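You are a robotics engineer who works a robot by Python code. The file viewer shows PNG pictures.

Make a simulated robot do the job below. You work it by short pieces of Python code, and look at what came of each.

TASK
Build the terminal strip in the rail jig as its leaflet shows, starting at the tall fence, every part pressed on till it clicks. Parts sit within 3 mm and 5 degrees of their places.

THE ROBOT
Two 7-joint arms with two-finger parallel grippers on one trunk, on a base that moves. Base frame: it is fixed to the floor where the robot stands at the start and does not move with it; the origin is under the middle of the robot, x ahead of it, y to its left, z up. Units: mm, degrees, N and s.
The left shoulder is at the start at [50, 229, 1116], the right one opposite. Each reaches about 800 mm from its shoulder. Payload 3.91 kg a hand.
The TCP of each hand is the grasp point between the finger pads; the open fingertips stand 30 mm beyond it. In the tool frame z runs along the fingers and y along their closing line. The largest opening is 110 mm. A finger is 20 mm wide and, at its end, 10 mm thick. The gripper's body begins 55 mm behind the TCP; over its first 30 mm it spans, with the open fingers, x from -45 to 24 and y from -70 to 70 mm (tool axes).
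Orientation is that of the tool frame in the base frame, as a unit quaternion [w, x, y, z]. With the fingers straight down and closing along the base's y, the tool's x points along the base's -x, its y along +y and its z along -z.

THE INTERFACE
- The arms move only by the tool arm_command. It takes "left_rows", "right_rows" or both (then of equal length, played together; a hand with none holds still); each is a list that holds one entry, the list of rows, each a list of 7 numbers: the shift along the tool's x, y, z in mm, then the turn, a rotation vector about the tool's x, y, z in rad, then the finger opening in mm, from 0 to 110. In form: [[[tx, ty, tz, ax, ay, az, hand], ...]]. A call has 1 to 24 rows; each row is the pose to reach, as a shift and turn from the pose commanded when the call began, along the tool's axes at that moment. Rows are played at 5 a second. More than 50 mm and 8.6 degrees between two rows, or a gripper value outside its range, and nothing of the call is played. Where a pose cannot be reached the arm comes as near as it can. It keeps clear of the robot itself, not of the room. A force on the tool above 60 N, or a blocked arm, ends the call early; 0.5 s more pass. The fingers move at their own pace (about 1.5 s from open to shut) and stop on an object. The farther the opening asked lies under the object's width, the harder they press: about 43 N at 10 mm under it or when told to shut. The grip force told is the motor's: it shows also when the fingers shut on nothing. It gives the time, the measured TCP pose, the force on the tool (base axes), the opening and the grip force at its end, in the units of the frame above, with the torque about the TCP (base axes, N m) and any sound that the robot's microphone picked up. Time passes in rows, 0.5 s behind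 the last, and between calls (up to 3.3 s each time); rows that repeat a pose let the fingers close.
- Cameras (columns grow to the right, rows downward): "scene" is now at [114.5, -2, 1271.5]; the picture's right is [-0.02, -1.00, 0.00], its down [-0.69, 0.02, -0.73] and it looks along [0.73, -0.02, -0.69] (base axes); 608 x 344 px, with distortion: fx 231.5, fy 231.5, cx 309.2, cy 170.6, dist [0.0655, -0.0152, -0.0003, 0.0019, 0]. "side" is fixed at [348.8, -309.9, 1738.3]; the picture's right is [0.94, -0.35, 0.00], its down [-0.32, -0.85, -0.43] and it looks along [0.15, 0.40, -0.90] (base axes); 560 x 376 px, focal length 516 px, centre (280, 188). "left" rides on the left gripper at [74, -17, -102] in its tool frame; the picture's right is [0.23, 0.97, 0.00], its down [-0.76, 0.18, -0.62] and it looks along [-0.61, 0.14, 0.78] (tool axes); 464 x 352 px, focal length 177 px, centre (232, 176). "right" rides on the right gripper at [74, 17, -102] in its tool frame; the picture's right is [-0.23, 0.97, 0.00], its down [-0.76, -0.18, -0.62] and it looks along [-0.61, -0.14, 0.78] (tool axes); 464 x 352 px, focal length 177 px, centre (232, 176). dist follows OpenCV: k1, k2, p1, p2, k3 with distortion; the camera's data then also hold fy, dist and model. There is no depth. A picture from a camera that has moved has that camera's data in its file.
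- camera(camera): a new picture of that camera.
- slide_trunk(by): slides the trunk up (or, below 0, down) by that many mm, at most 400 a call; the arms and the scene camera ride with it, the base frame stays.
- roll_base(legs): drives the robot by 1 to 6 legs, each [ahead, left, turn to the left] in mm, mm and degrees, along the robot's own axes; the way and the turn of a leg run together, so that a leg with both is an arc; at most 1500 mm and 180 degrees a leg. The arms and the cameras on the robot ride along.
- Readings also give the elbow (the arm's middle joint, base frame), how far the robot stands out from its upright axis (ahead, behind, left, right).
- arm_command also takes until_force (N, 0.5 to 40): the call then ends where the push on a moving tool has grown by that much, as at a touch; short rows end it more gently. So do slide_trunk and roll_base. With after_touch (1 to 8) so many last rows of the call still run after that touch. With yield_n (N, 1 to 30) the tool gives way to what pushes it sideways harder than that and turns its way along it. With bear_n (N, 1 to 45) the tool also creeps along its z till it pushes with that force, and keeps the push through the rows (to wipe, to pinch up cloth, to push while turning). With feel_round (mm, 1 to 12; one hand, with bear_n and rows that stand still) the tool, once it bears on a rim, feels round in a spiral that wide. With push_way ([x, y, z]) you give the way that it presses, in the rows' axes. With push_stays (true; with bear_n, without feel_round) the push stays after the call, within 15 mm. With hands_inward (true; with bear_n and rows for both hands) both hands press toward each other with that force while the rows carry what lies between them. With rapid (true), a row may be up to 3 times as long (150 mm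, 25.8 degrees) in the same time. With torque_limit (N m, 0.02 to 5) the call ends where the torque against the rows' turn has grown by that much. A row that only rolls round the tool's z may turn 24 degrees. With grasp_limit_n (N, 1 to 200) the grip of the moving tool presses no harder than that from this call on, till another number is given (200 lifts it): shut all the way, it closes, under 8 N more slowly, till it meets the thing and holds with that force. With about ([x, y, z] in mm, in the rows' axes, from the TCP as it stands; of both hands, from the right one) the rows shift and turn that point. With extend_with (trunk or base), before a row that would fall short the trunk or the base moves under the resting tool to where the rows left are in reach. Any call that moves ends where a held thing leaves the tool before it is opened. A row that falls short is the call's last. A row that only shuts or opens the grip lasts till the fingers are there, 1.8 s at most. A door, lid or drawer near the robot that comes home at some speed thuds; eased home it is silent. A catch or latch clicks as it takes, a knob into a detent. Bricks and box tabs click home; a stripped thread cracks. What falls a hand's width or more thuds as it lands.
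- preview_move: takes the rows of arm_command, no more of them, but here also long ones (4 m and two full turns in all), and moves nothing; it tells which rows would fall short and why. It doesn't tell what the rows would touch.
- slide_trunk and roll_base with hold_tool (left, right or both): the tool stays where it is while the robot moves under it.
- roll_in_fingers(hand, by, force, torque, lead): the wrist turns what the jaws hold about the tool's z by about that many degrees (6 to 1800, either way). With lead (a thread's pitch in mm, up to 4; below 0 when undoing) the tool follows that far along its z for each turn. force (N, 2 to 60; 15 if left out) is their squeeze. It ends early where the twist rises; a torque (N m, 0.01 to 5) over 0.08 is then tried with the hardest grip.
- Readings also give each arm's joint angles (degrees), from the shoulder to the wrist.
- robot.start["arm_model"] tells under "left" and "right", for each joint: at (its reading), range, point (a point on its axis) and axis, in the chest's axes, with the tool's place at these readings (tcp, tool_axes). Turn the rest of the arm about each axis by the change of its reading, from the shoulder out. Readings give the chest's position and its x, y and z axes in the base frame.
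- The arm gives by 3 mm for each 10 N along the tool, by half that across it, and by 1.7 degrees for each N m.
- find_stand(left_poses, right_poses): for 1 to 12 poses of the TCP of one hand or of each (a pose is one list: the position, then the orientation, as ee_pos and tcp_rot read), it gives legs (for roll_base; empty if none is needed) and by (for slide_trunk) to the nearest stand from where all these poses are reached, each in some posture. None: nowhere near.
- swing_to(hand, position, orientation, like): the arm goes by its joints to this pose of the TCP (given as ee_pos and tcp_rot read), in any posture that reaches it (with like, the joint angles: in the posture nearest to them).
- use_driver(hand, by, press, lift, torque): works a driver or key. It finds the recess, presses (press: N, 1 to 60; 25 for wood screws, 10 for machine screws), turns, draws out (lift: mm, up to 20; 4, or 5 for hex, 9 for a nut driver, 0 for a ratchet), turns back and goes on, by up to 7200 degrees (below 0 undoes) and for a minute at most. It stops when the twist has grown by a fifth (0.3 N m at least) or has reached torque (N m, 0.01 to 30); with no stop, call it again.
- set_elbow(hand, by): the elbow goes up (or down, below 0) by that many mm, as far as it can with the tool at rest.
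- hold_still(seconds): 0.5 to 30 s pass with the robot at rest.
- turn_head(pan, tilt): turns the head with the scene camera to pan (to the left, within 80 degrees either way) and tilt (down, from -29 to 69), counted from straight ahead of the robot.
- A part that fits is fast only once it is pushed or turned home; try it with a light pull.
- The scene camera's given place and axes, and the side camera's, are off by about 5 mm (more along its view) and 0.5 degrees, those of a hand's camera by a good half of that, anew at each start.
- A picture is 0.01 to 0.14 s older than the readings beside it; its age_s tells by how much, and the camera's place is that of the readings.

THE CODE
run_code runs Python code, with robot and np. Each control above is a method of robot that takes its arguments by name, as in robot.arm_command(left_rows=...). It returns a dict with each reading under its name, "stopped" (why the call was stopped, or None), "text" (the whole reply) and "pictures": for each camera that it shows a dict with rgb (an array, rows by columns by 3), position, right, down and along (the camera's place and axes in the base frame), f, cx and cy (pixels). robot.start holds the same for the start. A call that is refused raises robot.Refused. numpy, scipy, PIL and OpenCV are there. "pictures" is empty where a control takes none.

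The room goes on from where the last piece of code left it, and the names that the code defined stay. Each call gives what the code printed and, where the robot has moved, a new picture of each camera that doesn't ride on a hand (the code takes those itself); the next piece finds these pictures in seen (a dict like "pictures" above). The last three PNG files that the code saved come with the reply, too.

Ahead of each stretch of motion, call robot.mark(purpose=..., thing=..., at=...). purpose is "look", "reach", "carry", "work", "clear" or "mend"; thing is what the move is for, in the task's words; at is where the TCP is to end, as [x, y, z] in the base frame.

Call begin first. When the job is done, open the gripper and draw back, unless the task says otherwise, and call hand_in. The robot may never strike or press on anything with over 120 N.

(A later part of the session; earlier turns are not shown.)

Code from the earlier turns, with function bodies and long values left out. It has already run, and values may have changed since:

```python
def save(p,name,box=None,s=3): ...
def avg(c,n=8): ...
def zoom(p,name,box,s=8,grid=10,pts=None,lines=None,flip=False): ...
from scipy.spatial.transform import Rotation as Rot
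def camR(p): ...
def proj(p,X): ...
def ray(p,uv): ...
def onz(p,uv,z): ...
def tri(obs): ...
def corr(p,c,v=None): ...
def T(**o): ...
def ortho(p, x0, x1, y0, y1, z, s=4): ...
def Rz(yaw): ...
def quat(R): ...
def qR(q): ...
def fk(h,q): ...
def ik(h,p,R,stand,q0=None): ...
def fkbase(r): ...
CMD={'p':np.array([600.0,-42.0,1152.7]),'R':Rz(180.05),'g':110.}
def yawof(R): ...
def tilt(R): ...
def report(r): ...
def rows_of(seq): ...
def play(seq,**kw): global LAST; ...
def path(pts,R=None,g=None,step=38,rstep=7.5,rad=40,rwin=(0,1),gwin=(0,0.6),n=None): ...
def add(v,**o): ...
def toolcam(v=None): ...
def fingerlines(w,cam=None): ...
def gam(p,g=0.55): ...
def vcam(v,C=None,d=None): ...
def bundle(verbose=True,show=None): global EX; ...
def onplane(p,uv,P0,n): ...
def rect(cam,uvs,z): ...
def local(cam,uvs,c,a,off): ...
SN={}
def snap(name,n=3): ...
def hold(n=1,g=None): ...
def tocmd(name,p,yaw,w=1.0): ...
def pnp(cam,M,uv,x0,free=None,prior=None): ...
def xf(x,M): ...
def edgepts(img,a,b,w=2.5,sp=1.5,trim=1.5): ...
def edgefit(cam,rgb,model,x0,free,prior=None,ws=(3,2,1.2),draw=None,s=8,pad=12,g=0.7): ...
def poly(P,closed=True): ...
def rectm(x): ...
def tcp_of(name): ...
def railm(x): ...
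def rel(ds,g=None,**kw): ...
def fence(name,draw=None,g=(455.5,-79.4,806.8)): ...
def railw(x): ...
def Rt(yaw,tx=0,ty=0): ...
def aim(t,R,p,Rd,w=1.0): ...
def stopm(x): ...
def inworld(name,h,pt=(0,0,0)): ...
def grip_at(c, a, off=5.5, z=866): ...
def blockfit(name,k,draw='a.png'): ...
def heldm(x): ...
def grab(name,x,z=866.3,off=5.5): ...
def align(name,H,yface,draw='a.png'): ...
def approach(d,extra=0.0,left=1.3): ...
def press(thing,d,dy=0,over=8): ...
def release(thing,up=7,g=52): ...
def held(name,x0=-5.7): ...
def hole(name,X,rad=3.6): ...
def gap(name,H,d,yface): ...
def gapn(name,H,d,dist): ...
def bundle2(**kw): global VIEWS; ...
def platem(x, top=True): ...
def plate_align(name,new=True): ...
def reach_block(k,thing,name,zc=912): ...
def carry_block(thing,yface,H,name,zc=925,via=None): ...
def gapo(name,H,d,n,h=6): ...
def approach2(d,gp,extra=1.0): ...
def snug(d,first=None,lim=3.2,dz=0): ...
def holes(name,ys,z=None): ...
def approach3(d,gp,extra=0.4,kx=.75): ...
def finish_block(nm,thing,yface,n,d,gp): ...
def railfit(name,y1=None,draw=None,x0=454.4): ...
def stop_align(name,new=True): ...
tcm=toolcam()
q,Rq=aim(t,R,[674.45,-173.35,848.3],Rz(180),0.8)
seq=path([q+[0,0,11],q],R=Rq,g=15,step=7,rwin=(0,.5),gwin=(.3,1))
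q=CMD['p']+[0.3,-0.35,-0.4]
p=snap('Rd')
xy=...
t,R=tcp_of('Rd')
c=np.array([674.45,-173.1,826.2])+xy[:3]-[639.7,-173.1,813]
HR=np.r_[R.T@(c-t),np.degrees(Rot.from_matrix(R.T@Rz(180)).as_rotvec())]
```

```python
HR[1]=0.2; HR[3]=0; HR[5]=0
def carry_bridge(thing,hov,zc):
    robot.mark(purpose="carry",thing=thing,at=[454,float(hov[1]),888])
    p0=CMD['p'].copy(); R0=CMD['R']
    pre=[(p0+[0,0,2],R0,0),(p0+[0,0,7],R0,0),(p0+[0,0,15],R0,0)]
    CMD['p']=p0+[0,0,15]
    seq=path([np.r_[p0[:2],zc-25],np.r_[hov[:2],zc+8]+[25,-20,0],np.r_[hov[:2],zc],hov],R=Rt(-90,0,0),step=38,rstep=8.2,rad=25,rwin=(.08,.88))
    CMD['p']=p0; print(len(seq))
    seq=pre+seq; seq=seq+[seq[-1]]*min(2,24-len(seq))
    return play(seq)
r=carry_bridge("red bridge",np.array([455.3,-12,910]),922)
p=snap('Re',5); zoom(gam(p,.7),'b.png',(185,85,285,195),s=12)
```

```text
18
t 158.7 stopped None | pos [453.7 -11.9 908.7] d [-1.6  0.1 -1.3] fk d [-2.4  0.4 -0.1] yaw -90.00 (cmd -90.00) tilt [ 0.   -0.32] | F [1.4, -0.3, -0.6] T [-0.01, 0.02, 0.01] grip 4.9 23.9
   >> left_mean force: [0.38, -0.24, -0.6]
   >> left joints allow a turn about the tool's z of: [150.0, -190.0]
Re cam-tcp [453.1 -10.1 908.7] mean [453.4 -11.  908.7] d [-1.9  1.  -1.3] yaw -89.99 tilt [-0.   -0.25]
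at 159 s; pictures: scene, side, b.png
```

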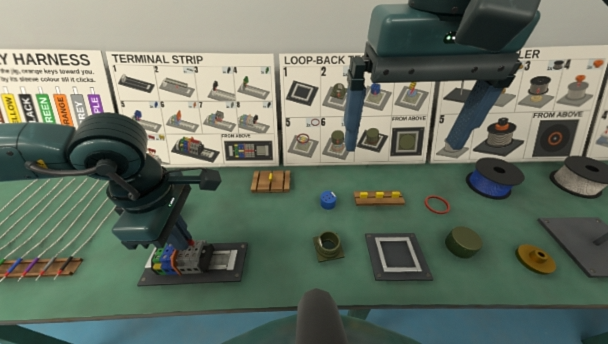

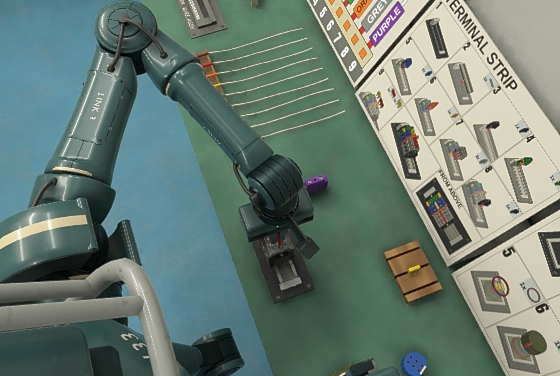

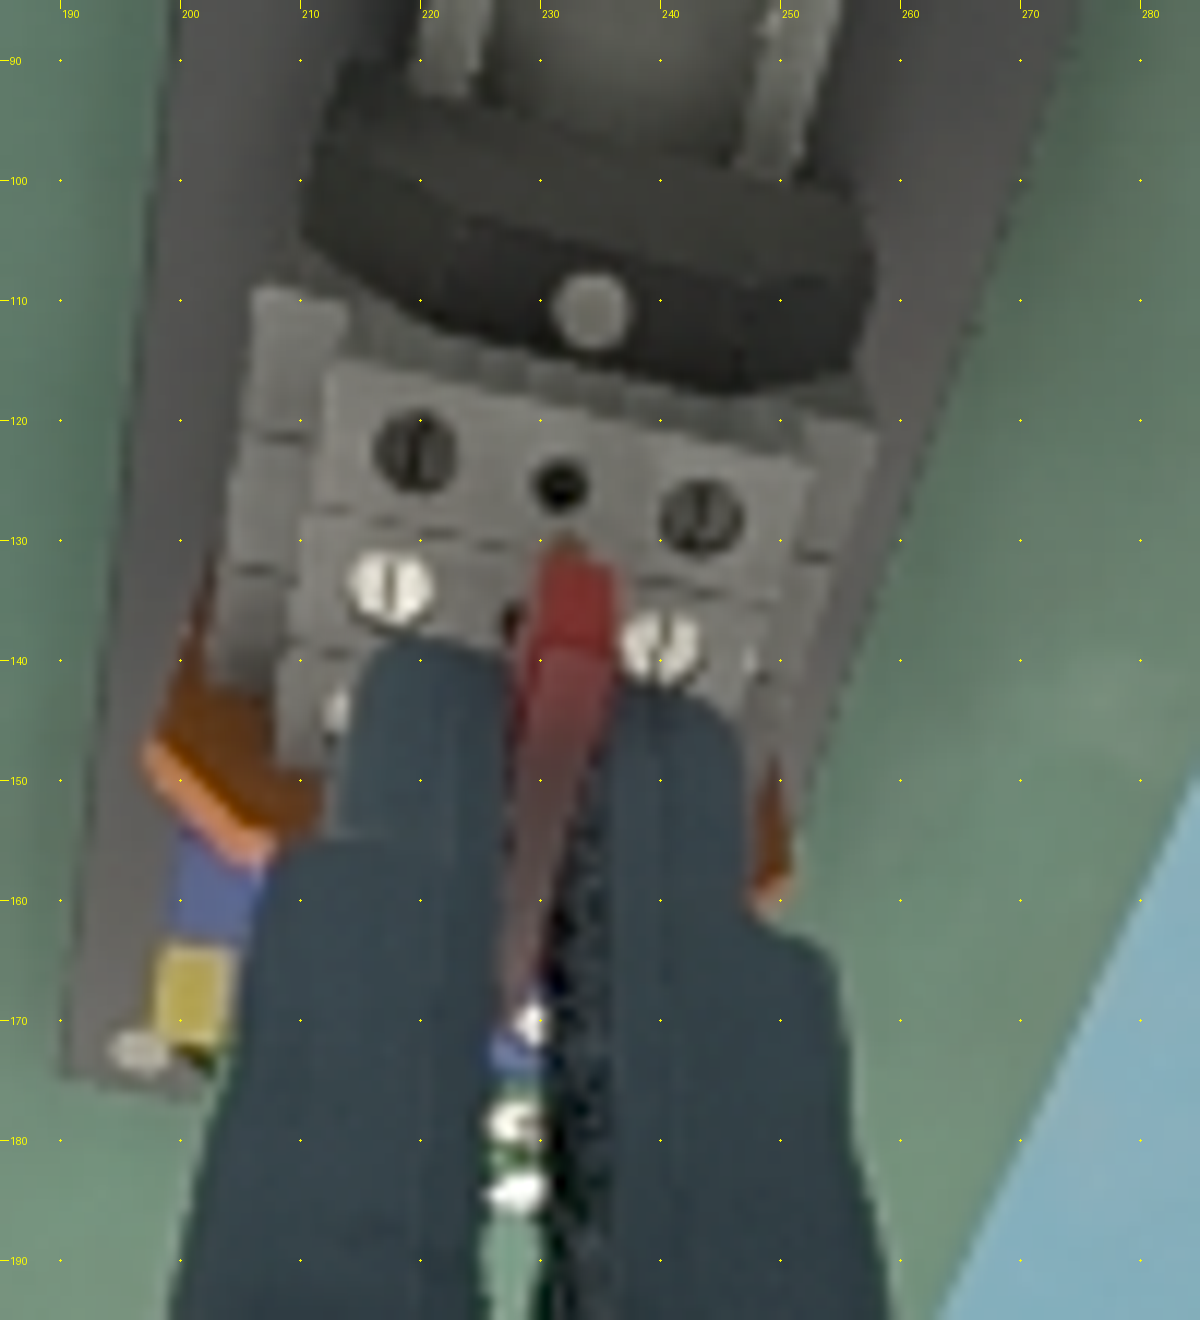

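```python
def striptop(name,draw='a.png',x0=(453.9,-22.8,852.4)):
    # last grey block's top: front edge, both ends of the three greys, shoulders
    m=lambda x:[xf(x,s) for s in ([[17,-6,0],[4,-6,0]],[[-17,-6,0],[-5,-6,0]],[[25.6,-5,-12.1],[25.6,16,-12.1]],[[-25.6,-5,-12.1],[-25.6,14,-12.1]],[[25,-6,-12.1],[20,-6,-12.1]])]
    return edgefit(vcam(name),SN[name]['rgb'],m,[*x0,0,0,0.03],[0,1],draw=draw,ws=(2,1.2))
xf_=fence('Re',g=(453.6,-79.4,806.8)); xr=railfit('Re',-44); ztop=(xf_[2]+45.5+xr[2]+41.0+2*852.4)/4; print(ztop)
xs=striptop('Re',x0=(453.9,-22.8,ztop))
uvh=hole('Re',[xs[0],xs[1],ztop],3.4); hN=onz(vcam('Re'),uvh,ztop); print(uvh,hN)
pin=inworld('Re',HR,(12.3,0,24.7)); print('pin',pin,proj(vcam('Re'),pin),'d',hN-pin)
for zt in (44,46,48): print(zt,onz(tcm,(232.4,129.2),zt).round(1))
print('body bottom',onplane(tcm,(233.3,131.3),[15.5,0,0],[1,0,0]).round(1))
print('hole dia',np.linalg.norm(onz(vcam('Re'),uvh+[2.25,0],ztop)-onz(vcam('Re'),uvh-[2.25,0],ztop)))
Sc=avg('scene',6); zoom(gam(Sc,.7),'b.png',(160,215,230,280),s=16,pts=proj(corr(Sc,'scene'),[inworld('Re',HR,(s*12.3,0,24.7)) for s in (-1,0,1)]))
```

```text
fit [453.84 -79.62 807.27   0.     0.    -0.08  40.    12.4 ] edges [(9, -0.0), (27, 0.02), (9, -0.01)]
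  fit [453.82 -11.01 811.21   0.     0.     0.03] edges [(18, 0.0), (18, 0.01)]
852.4427743678527
  fit [454.   -23.11 852.44   0.     0.     0.03] edges [(8, -0.01), (7, 0.01), (12, 0.26), (10, -0.49), (2, -0.06)]
[231.75800241 125.62927418] [453.80632586 -22.95676257 852.44277437]
pin [453.18664319 -22.51230349 861.06124235] [[232.27262804 130.00516809]] d [ 0.61968267 -0.44445908 -8.61846798]
44 [13.6 -0.2 44. ]
46 [12.8 -0.  46. ]
48 [11.9  0.2 48. ]
body bottom [15.5  0.1 35.8]
hole dia 4.234992244023174
at 159 s; pictures: a.png, b.png
```

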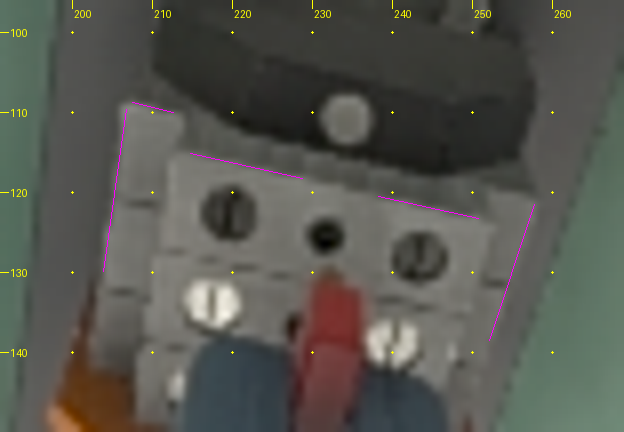

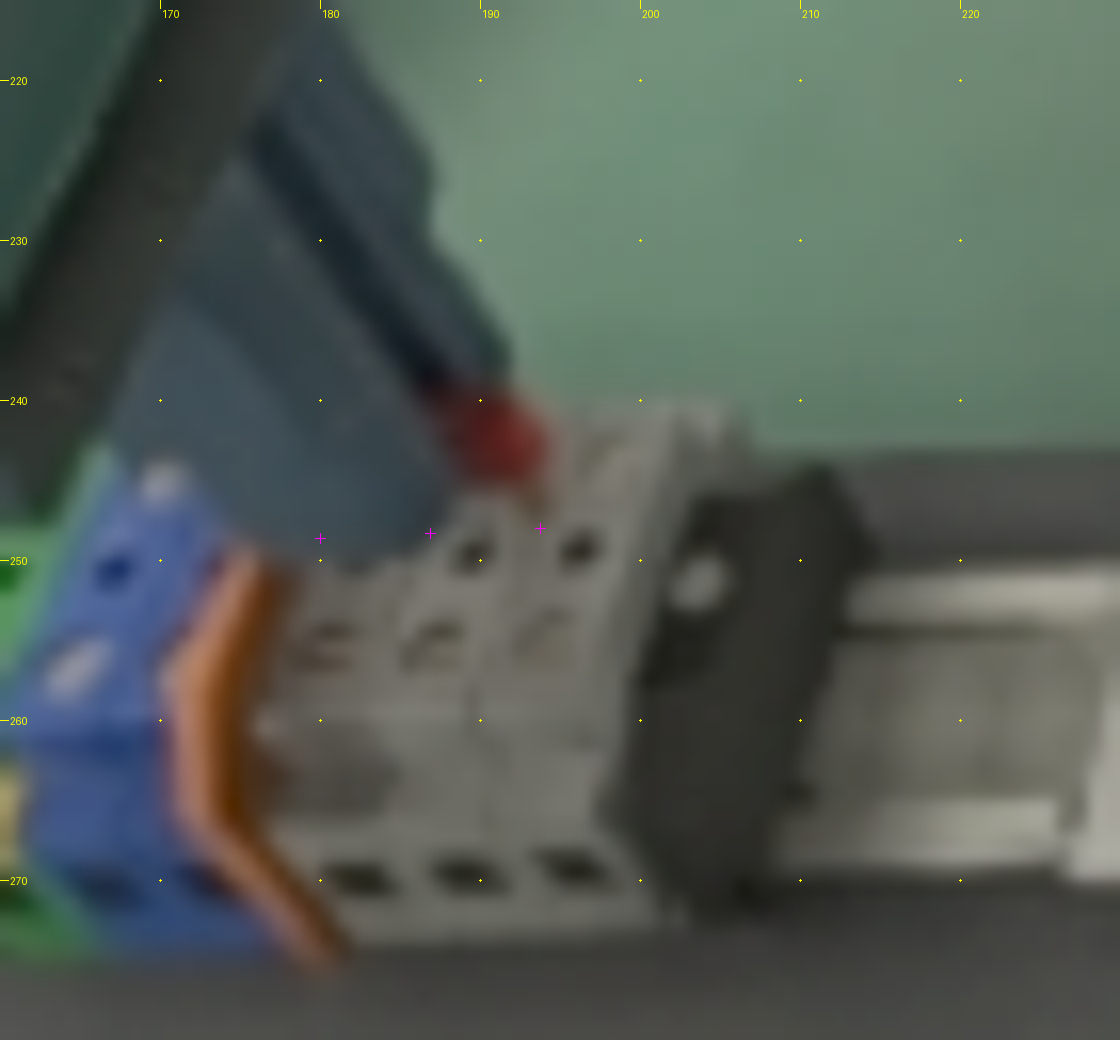

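```python
def bright(name,X,rad=4.6):
    cam=vcam(name); g=SN[name]['rgb'].astype(float).mean(2); uv=proj(cam,X)[0]
    yy,xx=np.mgrid[:g.shape[0],:g.shape[1]]+.5
    for i in range(6):
        m=np.hypot(xx-uv[0],yy-uv[1])<rad; lo,hi=np.percentile(g[m],[12,75])
        w=np.clip((g-lo-.15*(hi-lo))/(.65*(hi-lo)),0,1)*m; uv=np.array([(w*xx).sum(),(w*yy).sum()])/w.sum()
    return uv
sc0=onz(vcam('Re'),bright('Re',[453.9,-34,ztop-8.4]),ztop-8.4); DH=hN-sc0; print(sc0,DH)
def red_align(name):
    p=snap(name,4); f_=fence(name,g=(453.6,-79.4,806.8)); xr=railfit(name,-44); zt=(f_[2]+45.3+xr[2]+41.1+852.4)/3
    s=onz(vcam(name),bright(name,[453.9,-34,zt-8.4]),zt-8.4); pin=inworld(name,HR,(12.3,0,24.2))
    d=s+DH-pin; print('  screw',s.round(2),'pin to hole',d.round(2),'body over top %.1f'%(inworld(name,HR,(0,0,12.7))[2]-zt))
    zoom(gam(p,.7),'b.png',(195,95,275,185),s=13,lines=[proj(tcm,np.array(s)) for s in rectm(np.r_[HR,33.5,5.7])]); return d
r=rel([[.3,-.3,-2],[.4,-.45,-4.5],[.4,-.45,-6.5],[.4,-.45,-6.5],[.4,-.45,-6.5],[.4,-.45,-6.5]])
d=red_align('Rf')
```

```text
[453.90394589 -34.21293392 844.04277437] [-0.09762003 11.25617135  8.4       ]
t 160.0 stopped None | pos [454.9 -13.7 902.1] d [-0.8 -1.2 -1.4] fk d [-2.6 -0.1 -0.4] yaw -90.00 (cmd -90.00) tilt [ 0.   -0.32] | F [-1.0, -0.1, -0.8] T [0.01, -0.01, -0.02] grip 4.9 24.6
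   >> left_mean force: [-0.18, -0.02, -0.39]
   >> left joints allow a turn about the tool's z of: [150.0, -190.0]
Rf cam-tcp [454.  -10.6 902. ] mean [454.4 -12.2 902. ] d [-1.3  0.3 -1.5] yaw -90.00 tilt [ 0.03 -0.28]
  fit [454.12 -79.84 806.31   0.     0.     0.16  40.    12.4 ] edges [(9, 0.01), (28, -0.0), (10, -0.0)]
  fit [454.24 -12.16 811.56   0.     0.     0.03] edges [(19, 0.0), (18, -0.0)]
  screw [454.13 -34.43 843.82] pin to hole [-0.23  0.51 -2.7 ] body over top 14.1
at 160 s; pictures: scene, side, b.png
```

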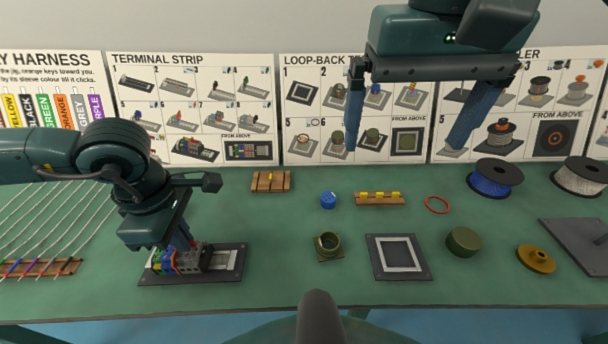

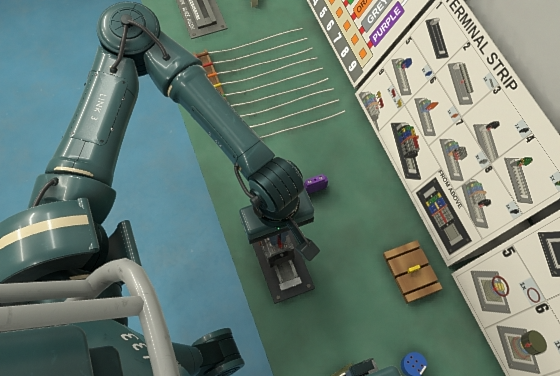

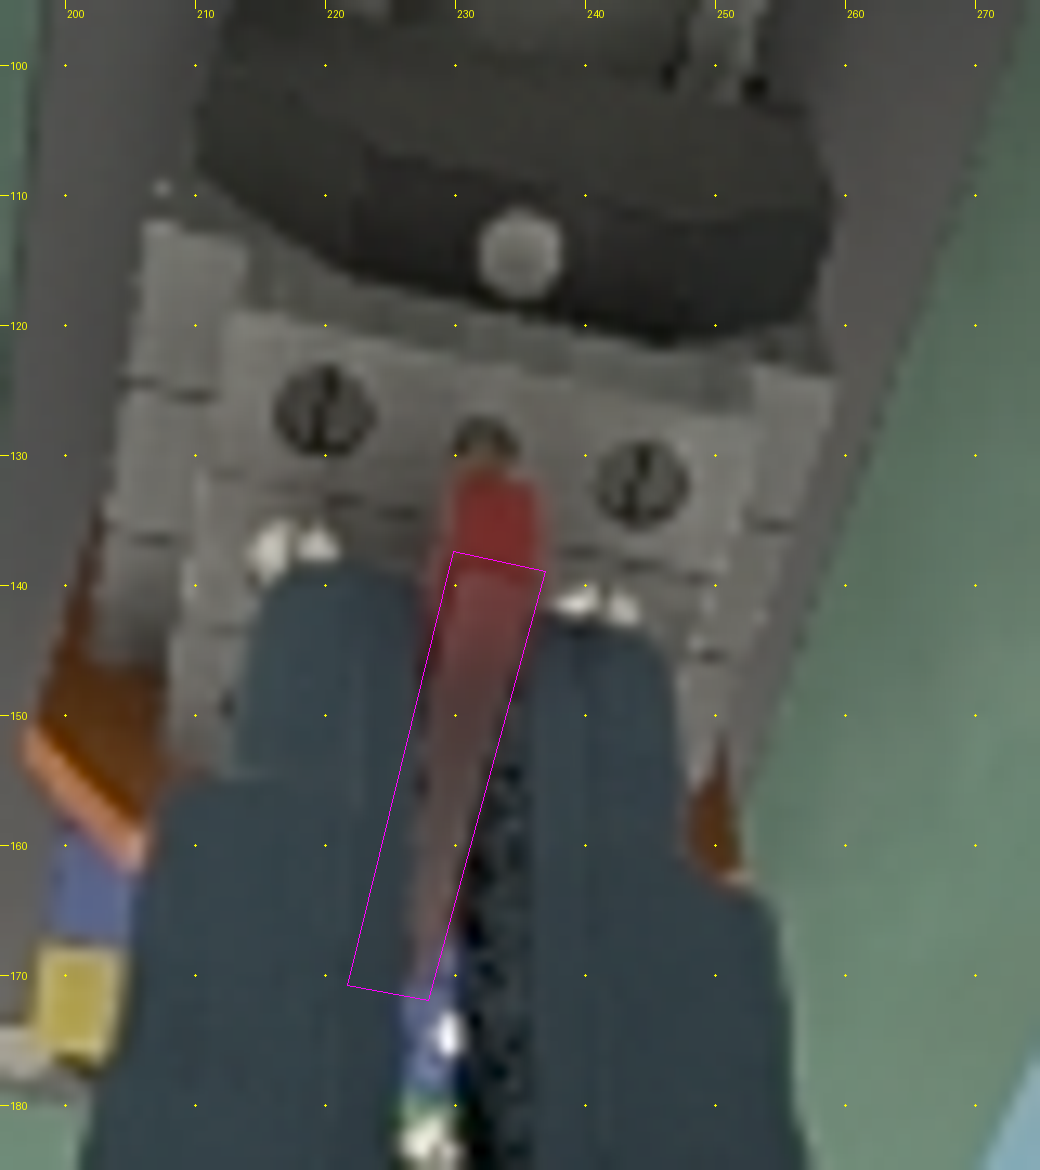

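```python
r=rel([[-.15,.4,-.5],[-.15,.45,-1.8],[-.15,.45,-3.3],[-.15,.45,-5],[-.15,.45,-6.5],[-.15,.45,-6.5],[-.15,.45,-6.5]])
d=red_align('Rg')
```

```text
t 161.5 stopped None | pos [455.3 -11.9 896.3] d [-0.2  0.1 -0.7] fk d [-1.5  0.1  0.2] yaw -90.00 (cmd -90.00) tilt [ 0.   -0.32] | F [-0.3, 0.1, 0.2] T [-0.01, 0.0, 0.0] grip 4.9 24.2
   >> left_mean force: [-0.18, -0.12, -0.02]
   >> left joints allow a turn about the tool's z of: [150.0, -190.0]
Rg cam-tcp [455.  -12.3 895.8] mean [455.1 -12.1 896.1] d [-0.4 -0.1 -0.9] yaw -89.97 tilt [ 0.02 -0.26]
  fit [454.42 -80.18 806.02   0.     0.     0.    40.    12.4 ] edges [(9, 0.01), (29, -0.0), (10, 0.04)]
  fit [454.66 -12.08 812.02   0.     0.     0.03] edges [(19, 0.0), (19, 0.0)]
  screw [454.65 -34.85 843.88] pin to hole [-0.42 -0.01  3.33] body over top 8.0
at 162 s; pictures: scene, side, b.png
```

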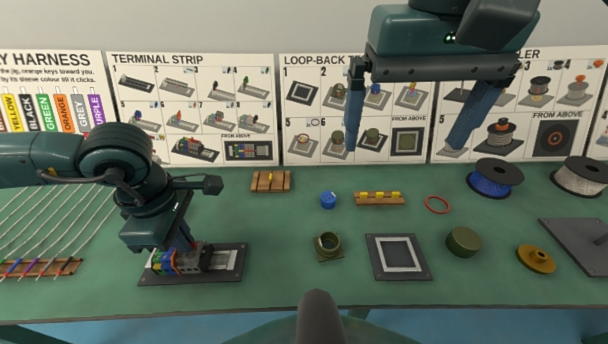

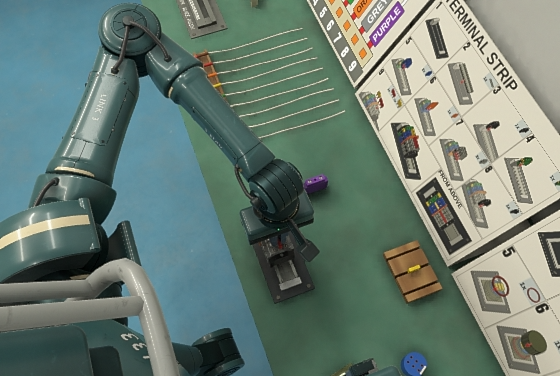

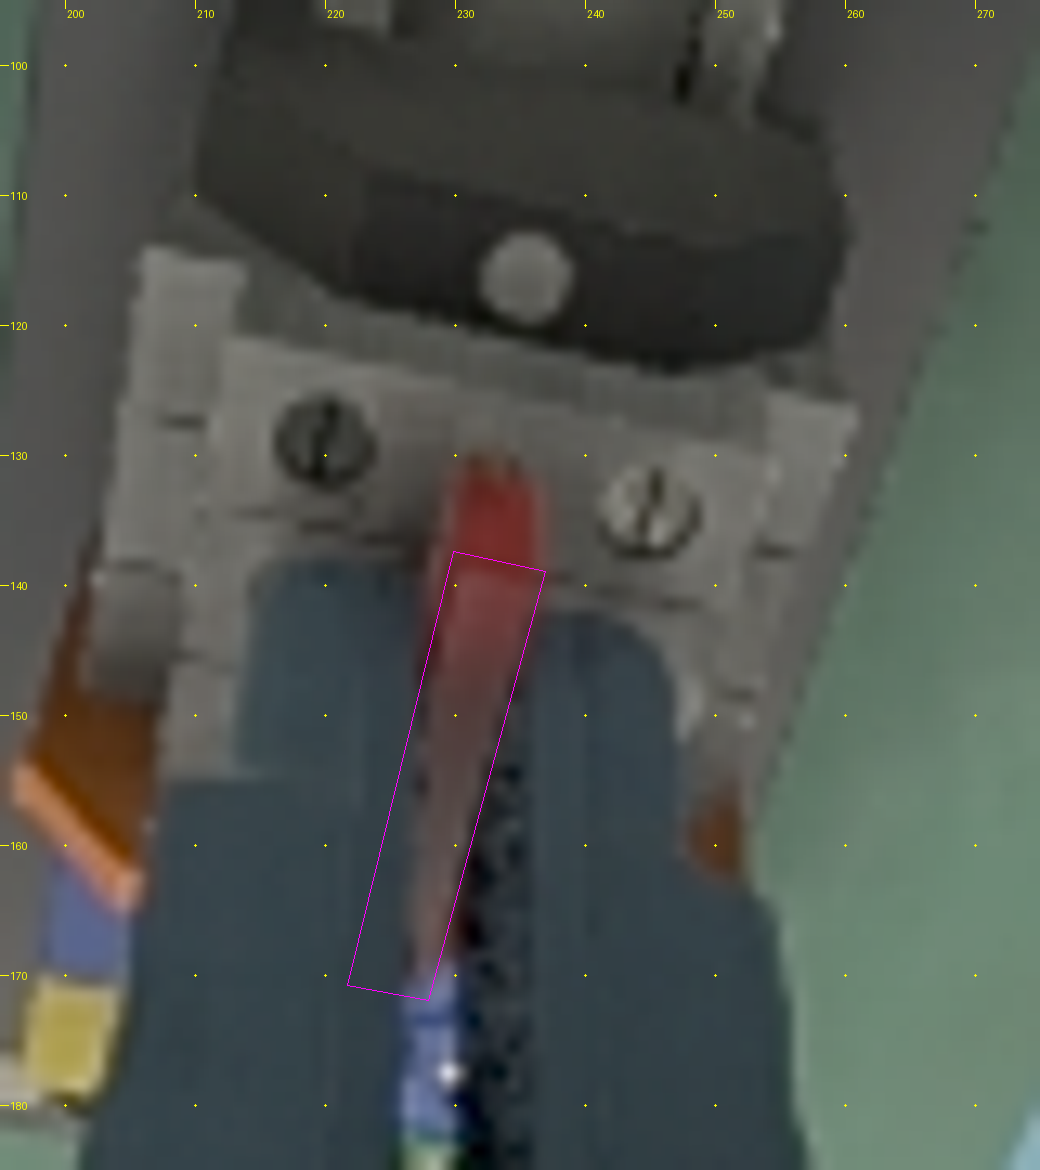

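```python
robot.mark(purpose="work",thing="red bridge",at=[454.5,-12,888.2])
r=rel([[-.2,0,-2],[-.3,0,-4.5],[-.3,0,-7],[-.4,0,-9],[-.5,.1,-11],[-.6,.1,-13],[-.7,.2,-15],[-.7,.2,-15],[-.7,.2,-15]])
d=red_align('Rh')
```

```text
t 163.4 stopped None | pos [455.6 -13.5 889.9] d [ 0.8 -1.7  7.9] fk d [-0.7 -1.3  7.4] yaw -90.08 (cmd -90.00) tilt [ 0.24 -0.08] | F [-1.8, 1.8, 19.8] T [0.14, 0.09, 0.03] grip 4.9 24.6
   >> left_mean force: [-2.15, 1.83, 20.19]
   >> left joints allow a turn about the tool's z of: [150.0, -190.0]
   >> heard: snap
Rh cam-tcp [454.5 -12.7 889.2] mean [455.1 -13.1 889.6] d [ 0.2 -1.3  7.6] yaw -89.99 tilt [0.25 0.  ]
  fit [454.44 -80.39 806.92   0.     0.    -0.22  40.    12.4 ] edges [(10, 0.01), (30, -0.01), (10, 0.01)]
  fit [454.81 -13.09 812.6    0.     0.     0.03] edges [(20, -0.0), (19, 0.01)]
  screw [454.81 -35.03 844.37] pin to hole [-0.36  0.62 10.39] body over top 1.0
at 163 s; pictures: scene, side, b.png
```

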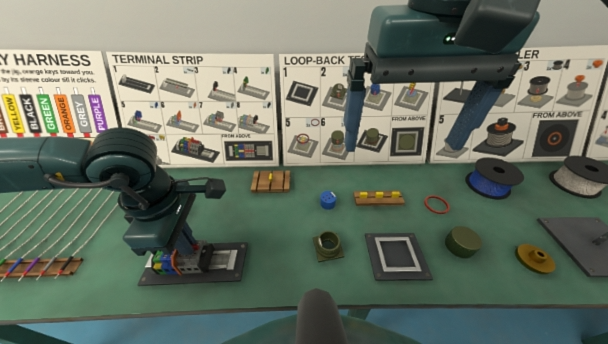

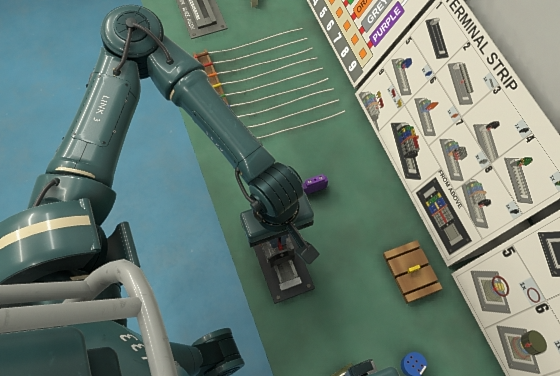

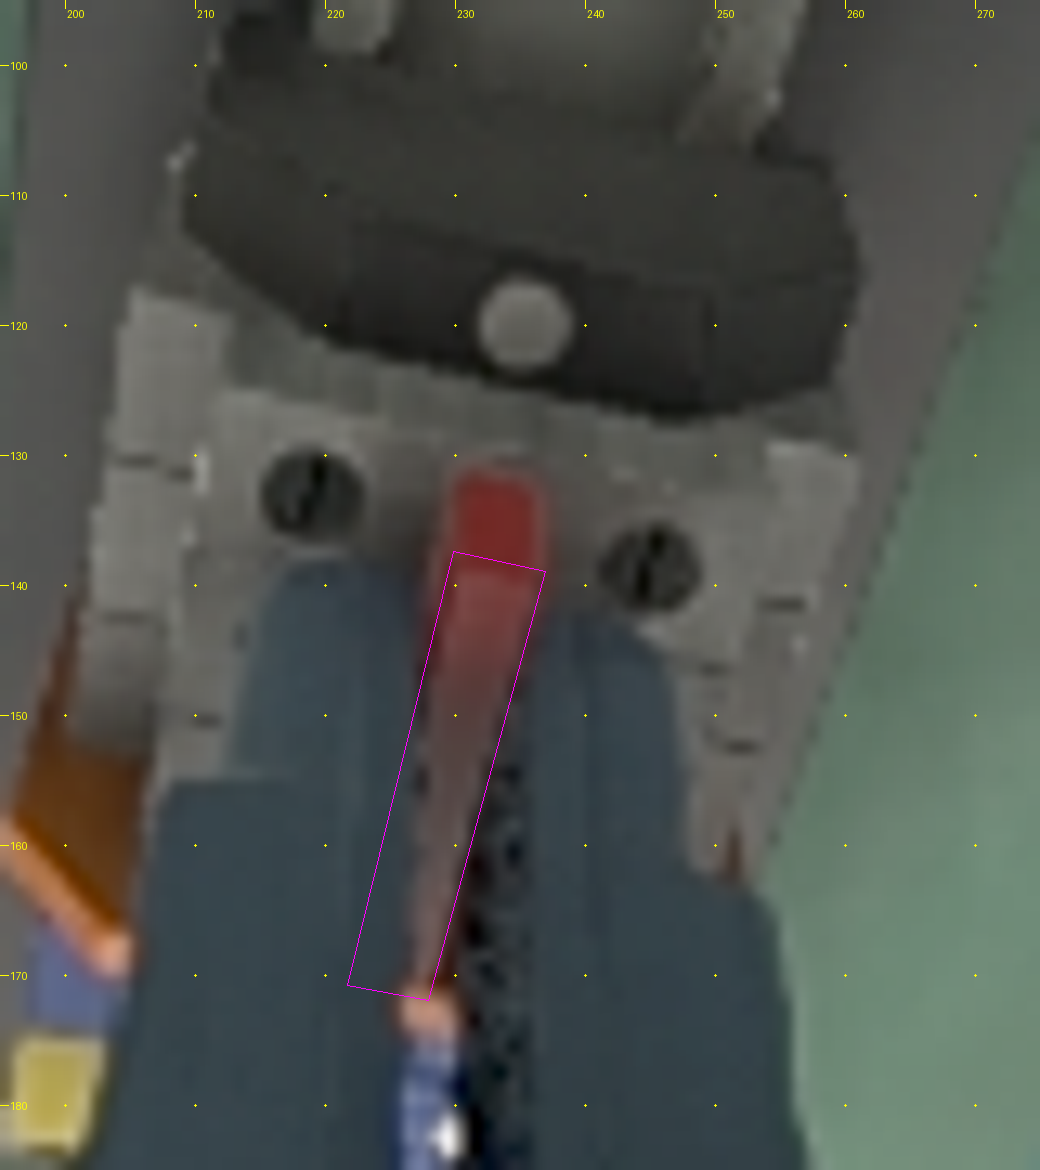

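```python
def release_b(thing,up=7,g=22):
    p0=CMD['p'].copy(); R0=CMD['R']
    robot.mark(purpose="clear",thing=thing,at=[float(v) for v in p0+[0,0,up]])
    return play([(p0+[.2,0,up*.55],R0,0),(p0+[.3,-.1,up],R0,0),(p0+[.3,-.1,up],R0,g)])
r=release_b("red bridge",up=7)
p=snap('Ri'); zoom(gam(p,.7),'a.png',(185,90,285,205),s=11)
robot.mark(purpose="reach",thing="yellow bridge",at=[676.3,-138.3,848.5])
seq=path([np.r_[CMD['p'][:2],916],[677.5,-138.6,900],[677.5,-138.6,869]],R=Rz(180),g=22,step=34,rad=20,rwin=(.15,.9))
r=play(seq+[seq[-1]]*min(2,24-len(seq)))
p=snap('Ya'); zoom(gam(p,.8),'b.png',(160,90,300,195),s=9)
def holderfit(name,draw=None):
    m=lambda x:[xf(x,s) for s in ([[0,3.5,0],[0,31,0]],[[2,32.3,0],[16,32.3,0]],[[0,39,0],[0,66,0]],[[2,67.8,0],[30,67.8,0]],[[2,84.8,0],[50,84.8,0]],[[2,-14.7,0],[50,-14.7,0]],[[0,-13,0],[0,-4,0]])]
    return edgefit(vcam(name),SN[name]['rgb'],m,[639.7,-173.1,813,0,0,0],[0,1,2],draw=draw,ws=(3,2,1.2))
xy=holderfit('Ya'); yb=edgefit(vcam('Ya'),p['rgb'],rectm,[*(np.array([674.45,-138.1,826.2])+xy[:3]-[639.7,-173.1,813]),0,0,0,21.2,5.7],[0,1],ws=(1.5,1.2),draw='c.png',pad=25)
```

```text
t 164.3 stopped None | pos [455.2 -11.5 887. ] d [ 0.   0.4 -2. ] fk d [-0.   0.9 -1.5] yaw -90.08 (cmd -90.00) tilt [ 0.08 -0.08] | F [0.5, 0.5, -0.7] T [0.0, -0.03, -0.01] grip 22.1 0.1
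   >> left joints allow a turn about the tool's z of: [150.0, -190.0]
Ri cam-tcp [455.9 -10.2 887.9] mean [455.5 -10.8 887.5] d [ 0.4  1.1 -1.5] yaw -90.04 tilt [0.09 0.03]
t 169.0 stopped None | pos [ 677.1 -138.8  868.5] d [-0.4 -0.2 -0.5] fk d [-1.5  0.1  0. ] yaw -180.00 (cmd 180.00) tilt [ 0.11 -0.23] | F [-0.3, 0.1, 0.3] T [0.03, -0.01, -0.01] grip 22.1 0.0
   >> left_mean force: [-0.08, -0.2, -0.04]
   >> left joints allow a turn about the tool's z of: [40.0, -310.0]
Ya cam-tcp [ 676.9 -138.1  868.8] mean [ 677.  -138.4  868.6] d [-0.5  0.2 -0.4] yaw -179.96 tilt [ 0.11 -0.23]
  fit [ 640.87 -174.23  812.73    0.      0.      0.  ] edges [(21, 0.0), (9, -0.6), (19, -0.1), (19, 0.1), (30, -0.0), (33, -0.0), (6, 0.1)]
  fit [ 675.4  -139.19  825.93    0.      0.      0.     21.2     5.7 ] edges [(12, 0.1), (3, 0.22), (12, -0.05), (2, 0.29)]
at 169 s; pictures: scene, side, a.png, b.png, c.png
```

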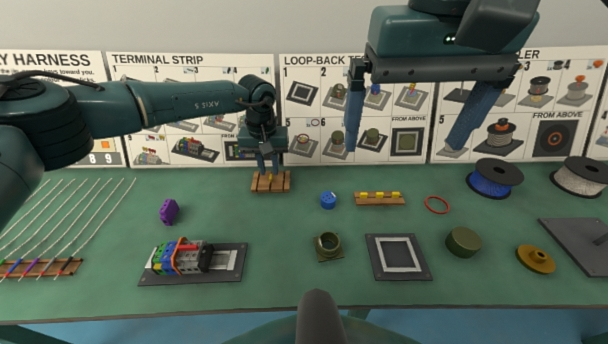

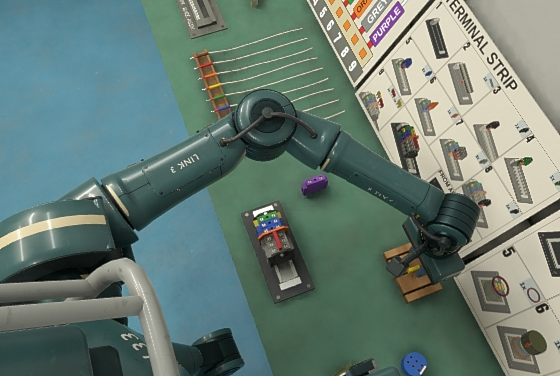

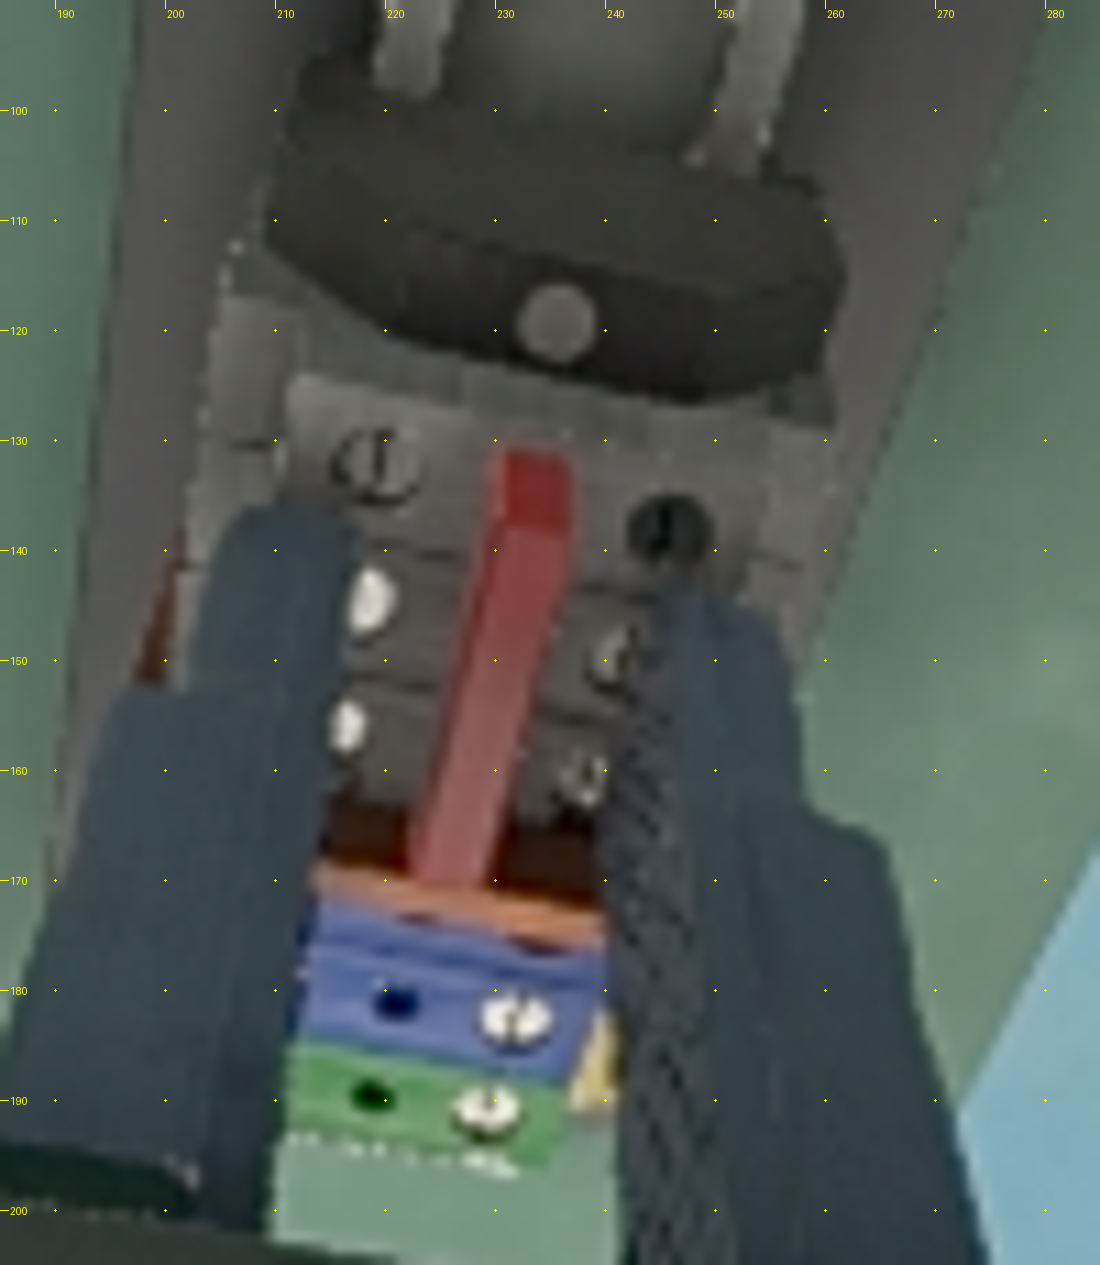

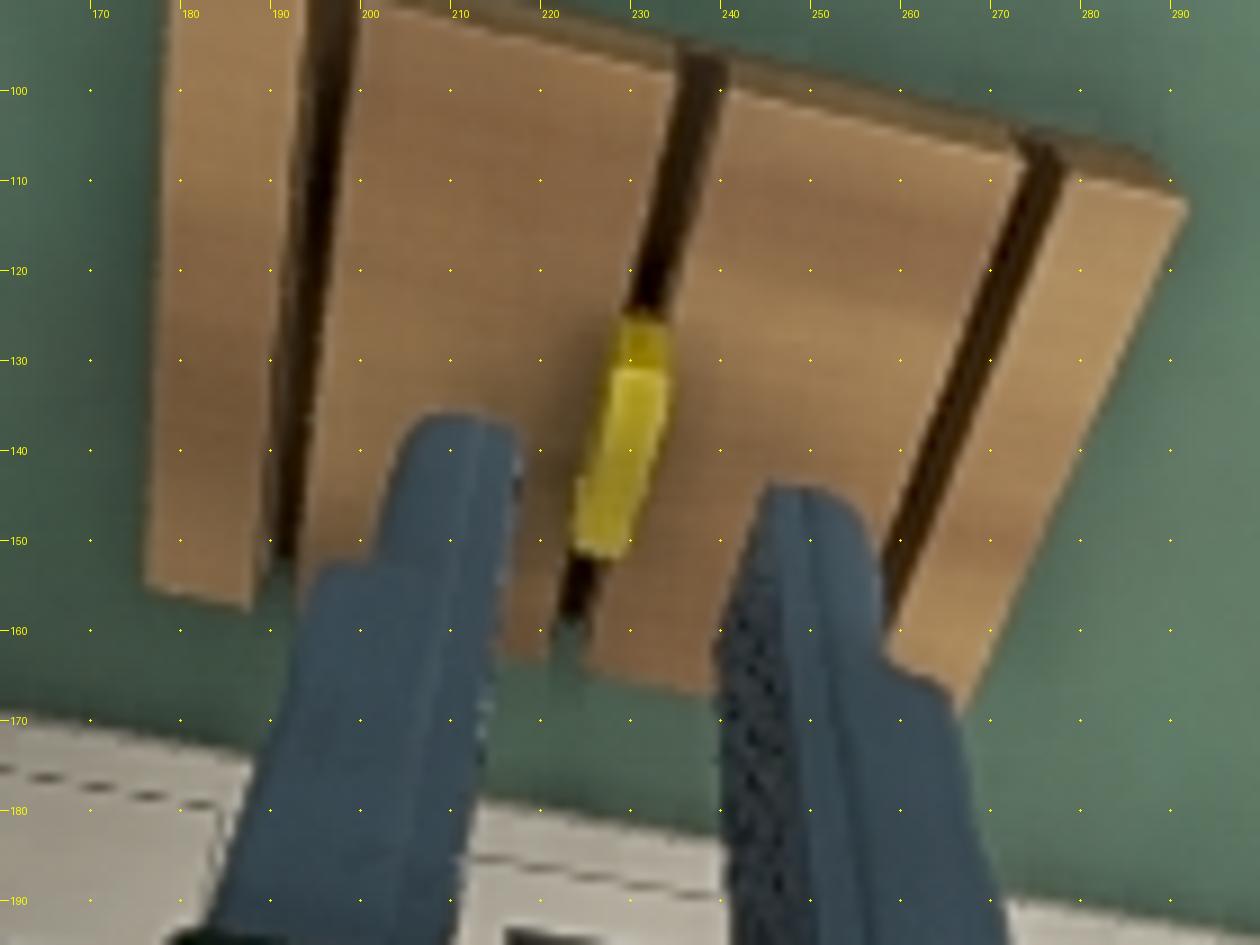

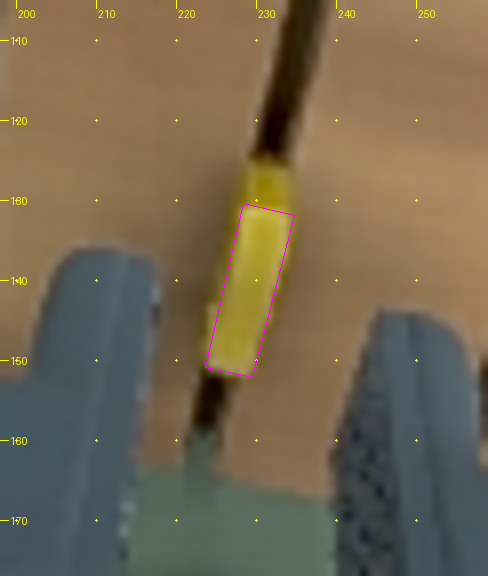

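```python
print(CMD, yb)
t,R=tcp_of('Ya'); print(t,R)
print(list(SN.keys()))
zoom(gam(SN['Ya'] if 'rgb' in SN['Ya'] else vcam('Ya'),1.0),'y0.png',(0,0,464,352),2)
```

```text
{'p': array([ 677.5, -138.6,  869. ]), 'R': array([[-1.,  0., -0.],
       [ 0.,  1.,  0.],
       [ 0., -0., -1.]]), 'g': np.float64(22.0)} [ 675.39866746 -139.18925687  825.93368823    0.            0.            0.           21.2           5.7       ]
[ 676.98164746 -138.44657051  868.63480647] [[-0.99999793 -0.00067948  0.00191634]
 [-0.00068701  0.99999203 -0.00393319]
 [-0.00191366 -0.0039345  -0.99999043]]
['L2', 'L3', 'L4', 'L5', 'L6', 'L7', 'L8', 'L9', 'L10', 'L11', 'L12', 'K1a', 'K1b', 'K1c', 'K1d', 'K1e', 'K1f', 'K1g', 'GRa', 'GRb', 'GRc', 'GRd', 'GRe', 'B1a', 'B1b', 'B1c', 'B1d', 'B1e', 'B1f', 'B2a', 'B2b', 'B2c', 'B2d', 'B2e', 'B2f', 'Oa', 'Ob', 'Oc', 'Od', 'Oe', 'Of', 'G3a', 'G3b', 'G3c', 'G3d', 'G3e', 'G3f', 'G3g', 'G3h', 'G3i', 'G3j', 'G2a', 'G2b', 'G2c', 'G2d', 'G2f', 'G1a', 'G1b', 'G1c', 'G1d', 'G1f', 'K2a', 'K2b', 'K2c', 'K2d', 'K2e', 'K2f', 'Ra', 'Rb', 'Rc', 'Rd', 'Re', 'Rf', 'Rg', 'Rh', 'Ri', 'Ya']
at 169 s; pictures: y0.png
```

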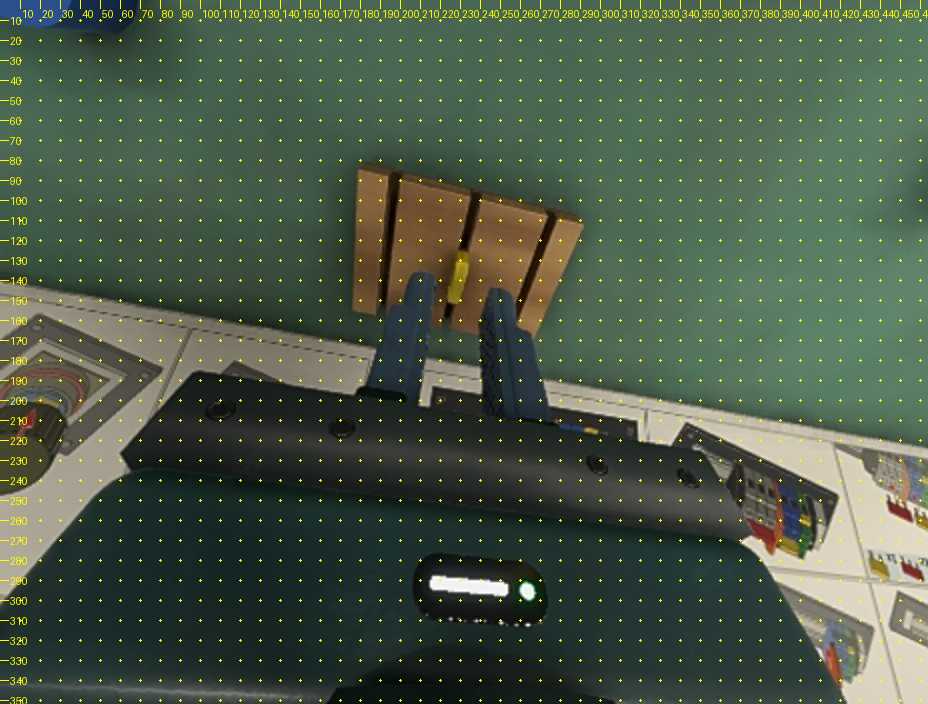

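```python
t,R=tcp_of('Ya'); q,Rq=aim(t,R,[yb[0]+2.0, yb[1]-0.25, yb[2]+22.3],Rz(180))
print(q, yawof(Rq), tilt(Rq))
robot.mark(purpose="reach",thing="yellow bridge",at=[float(v) for v in q])
r=play(path([q+[0,0,11],q],R=Rq,g=15,step=7,rwin=(0,.5),gwin=(.3,1)))
p=snap('Yb',4)
hf=holderfit('Yb','a.png')
yw=np.array([674.45,-138.1,826.2])+hf[:3]-[639.7,-173.1,813]
t,R=tcp_of('Yb'); print('yellow in tool',(R.T@(yw-t)).round(2))
H=np.r_[R.T@(yw-t),0,0,0]
zoom(gam(p,.7),'b.png',(195,95,275,185),s=12,lines=[proj(tcm,np.array(s)) for s in rectm(np.r_[H,21.2,5.7])])
```

```text
[ 677.91702    -139.59268636  848.59888176] 179.9610686531029 [-0.10964447  0.22543012]
t 170.1 stopped None | pos [ 676.8 -139.8  847.5] d [-1.1 -0.2 -1.1] fk d [-1.  -1.   0.2] yaw 179.89 (cmd 179.96) tilt [0.   0.34] | F [-0.3, 0.6, 0.2] T [-0.01, 0.03, 0.02] grip 15.7 0.1
   >> left joints allow a turn about the tool's z of: [40.0, -310.0]
Yb cam-tcp [ 678.4 -139.5  848.1] mean [ 677.6 -139.6  847.8] d [-0.3 -0.  -0.8] yaw 179.96 tilt [-0.03  0.28]
  fit [ 640.63 -173.48  812.67    0.      0.      0.  ] edges [(23, 0.0), (10, -0.61), (21, 0.0), (20, 0.1), (33, -0.0), (36, 0.09), (7, -0.1)]
yellow in tool [ 2.19  1.04 21.93]
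at 170 s; pictures: scene, side, a.png, b.png
```

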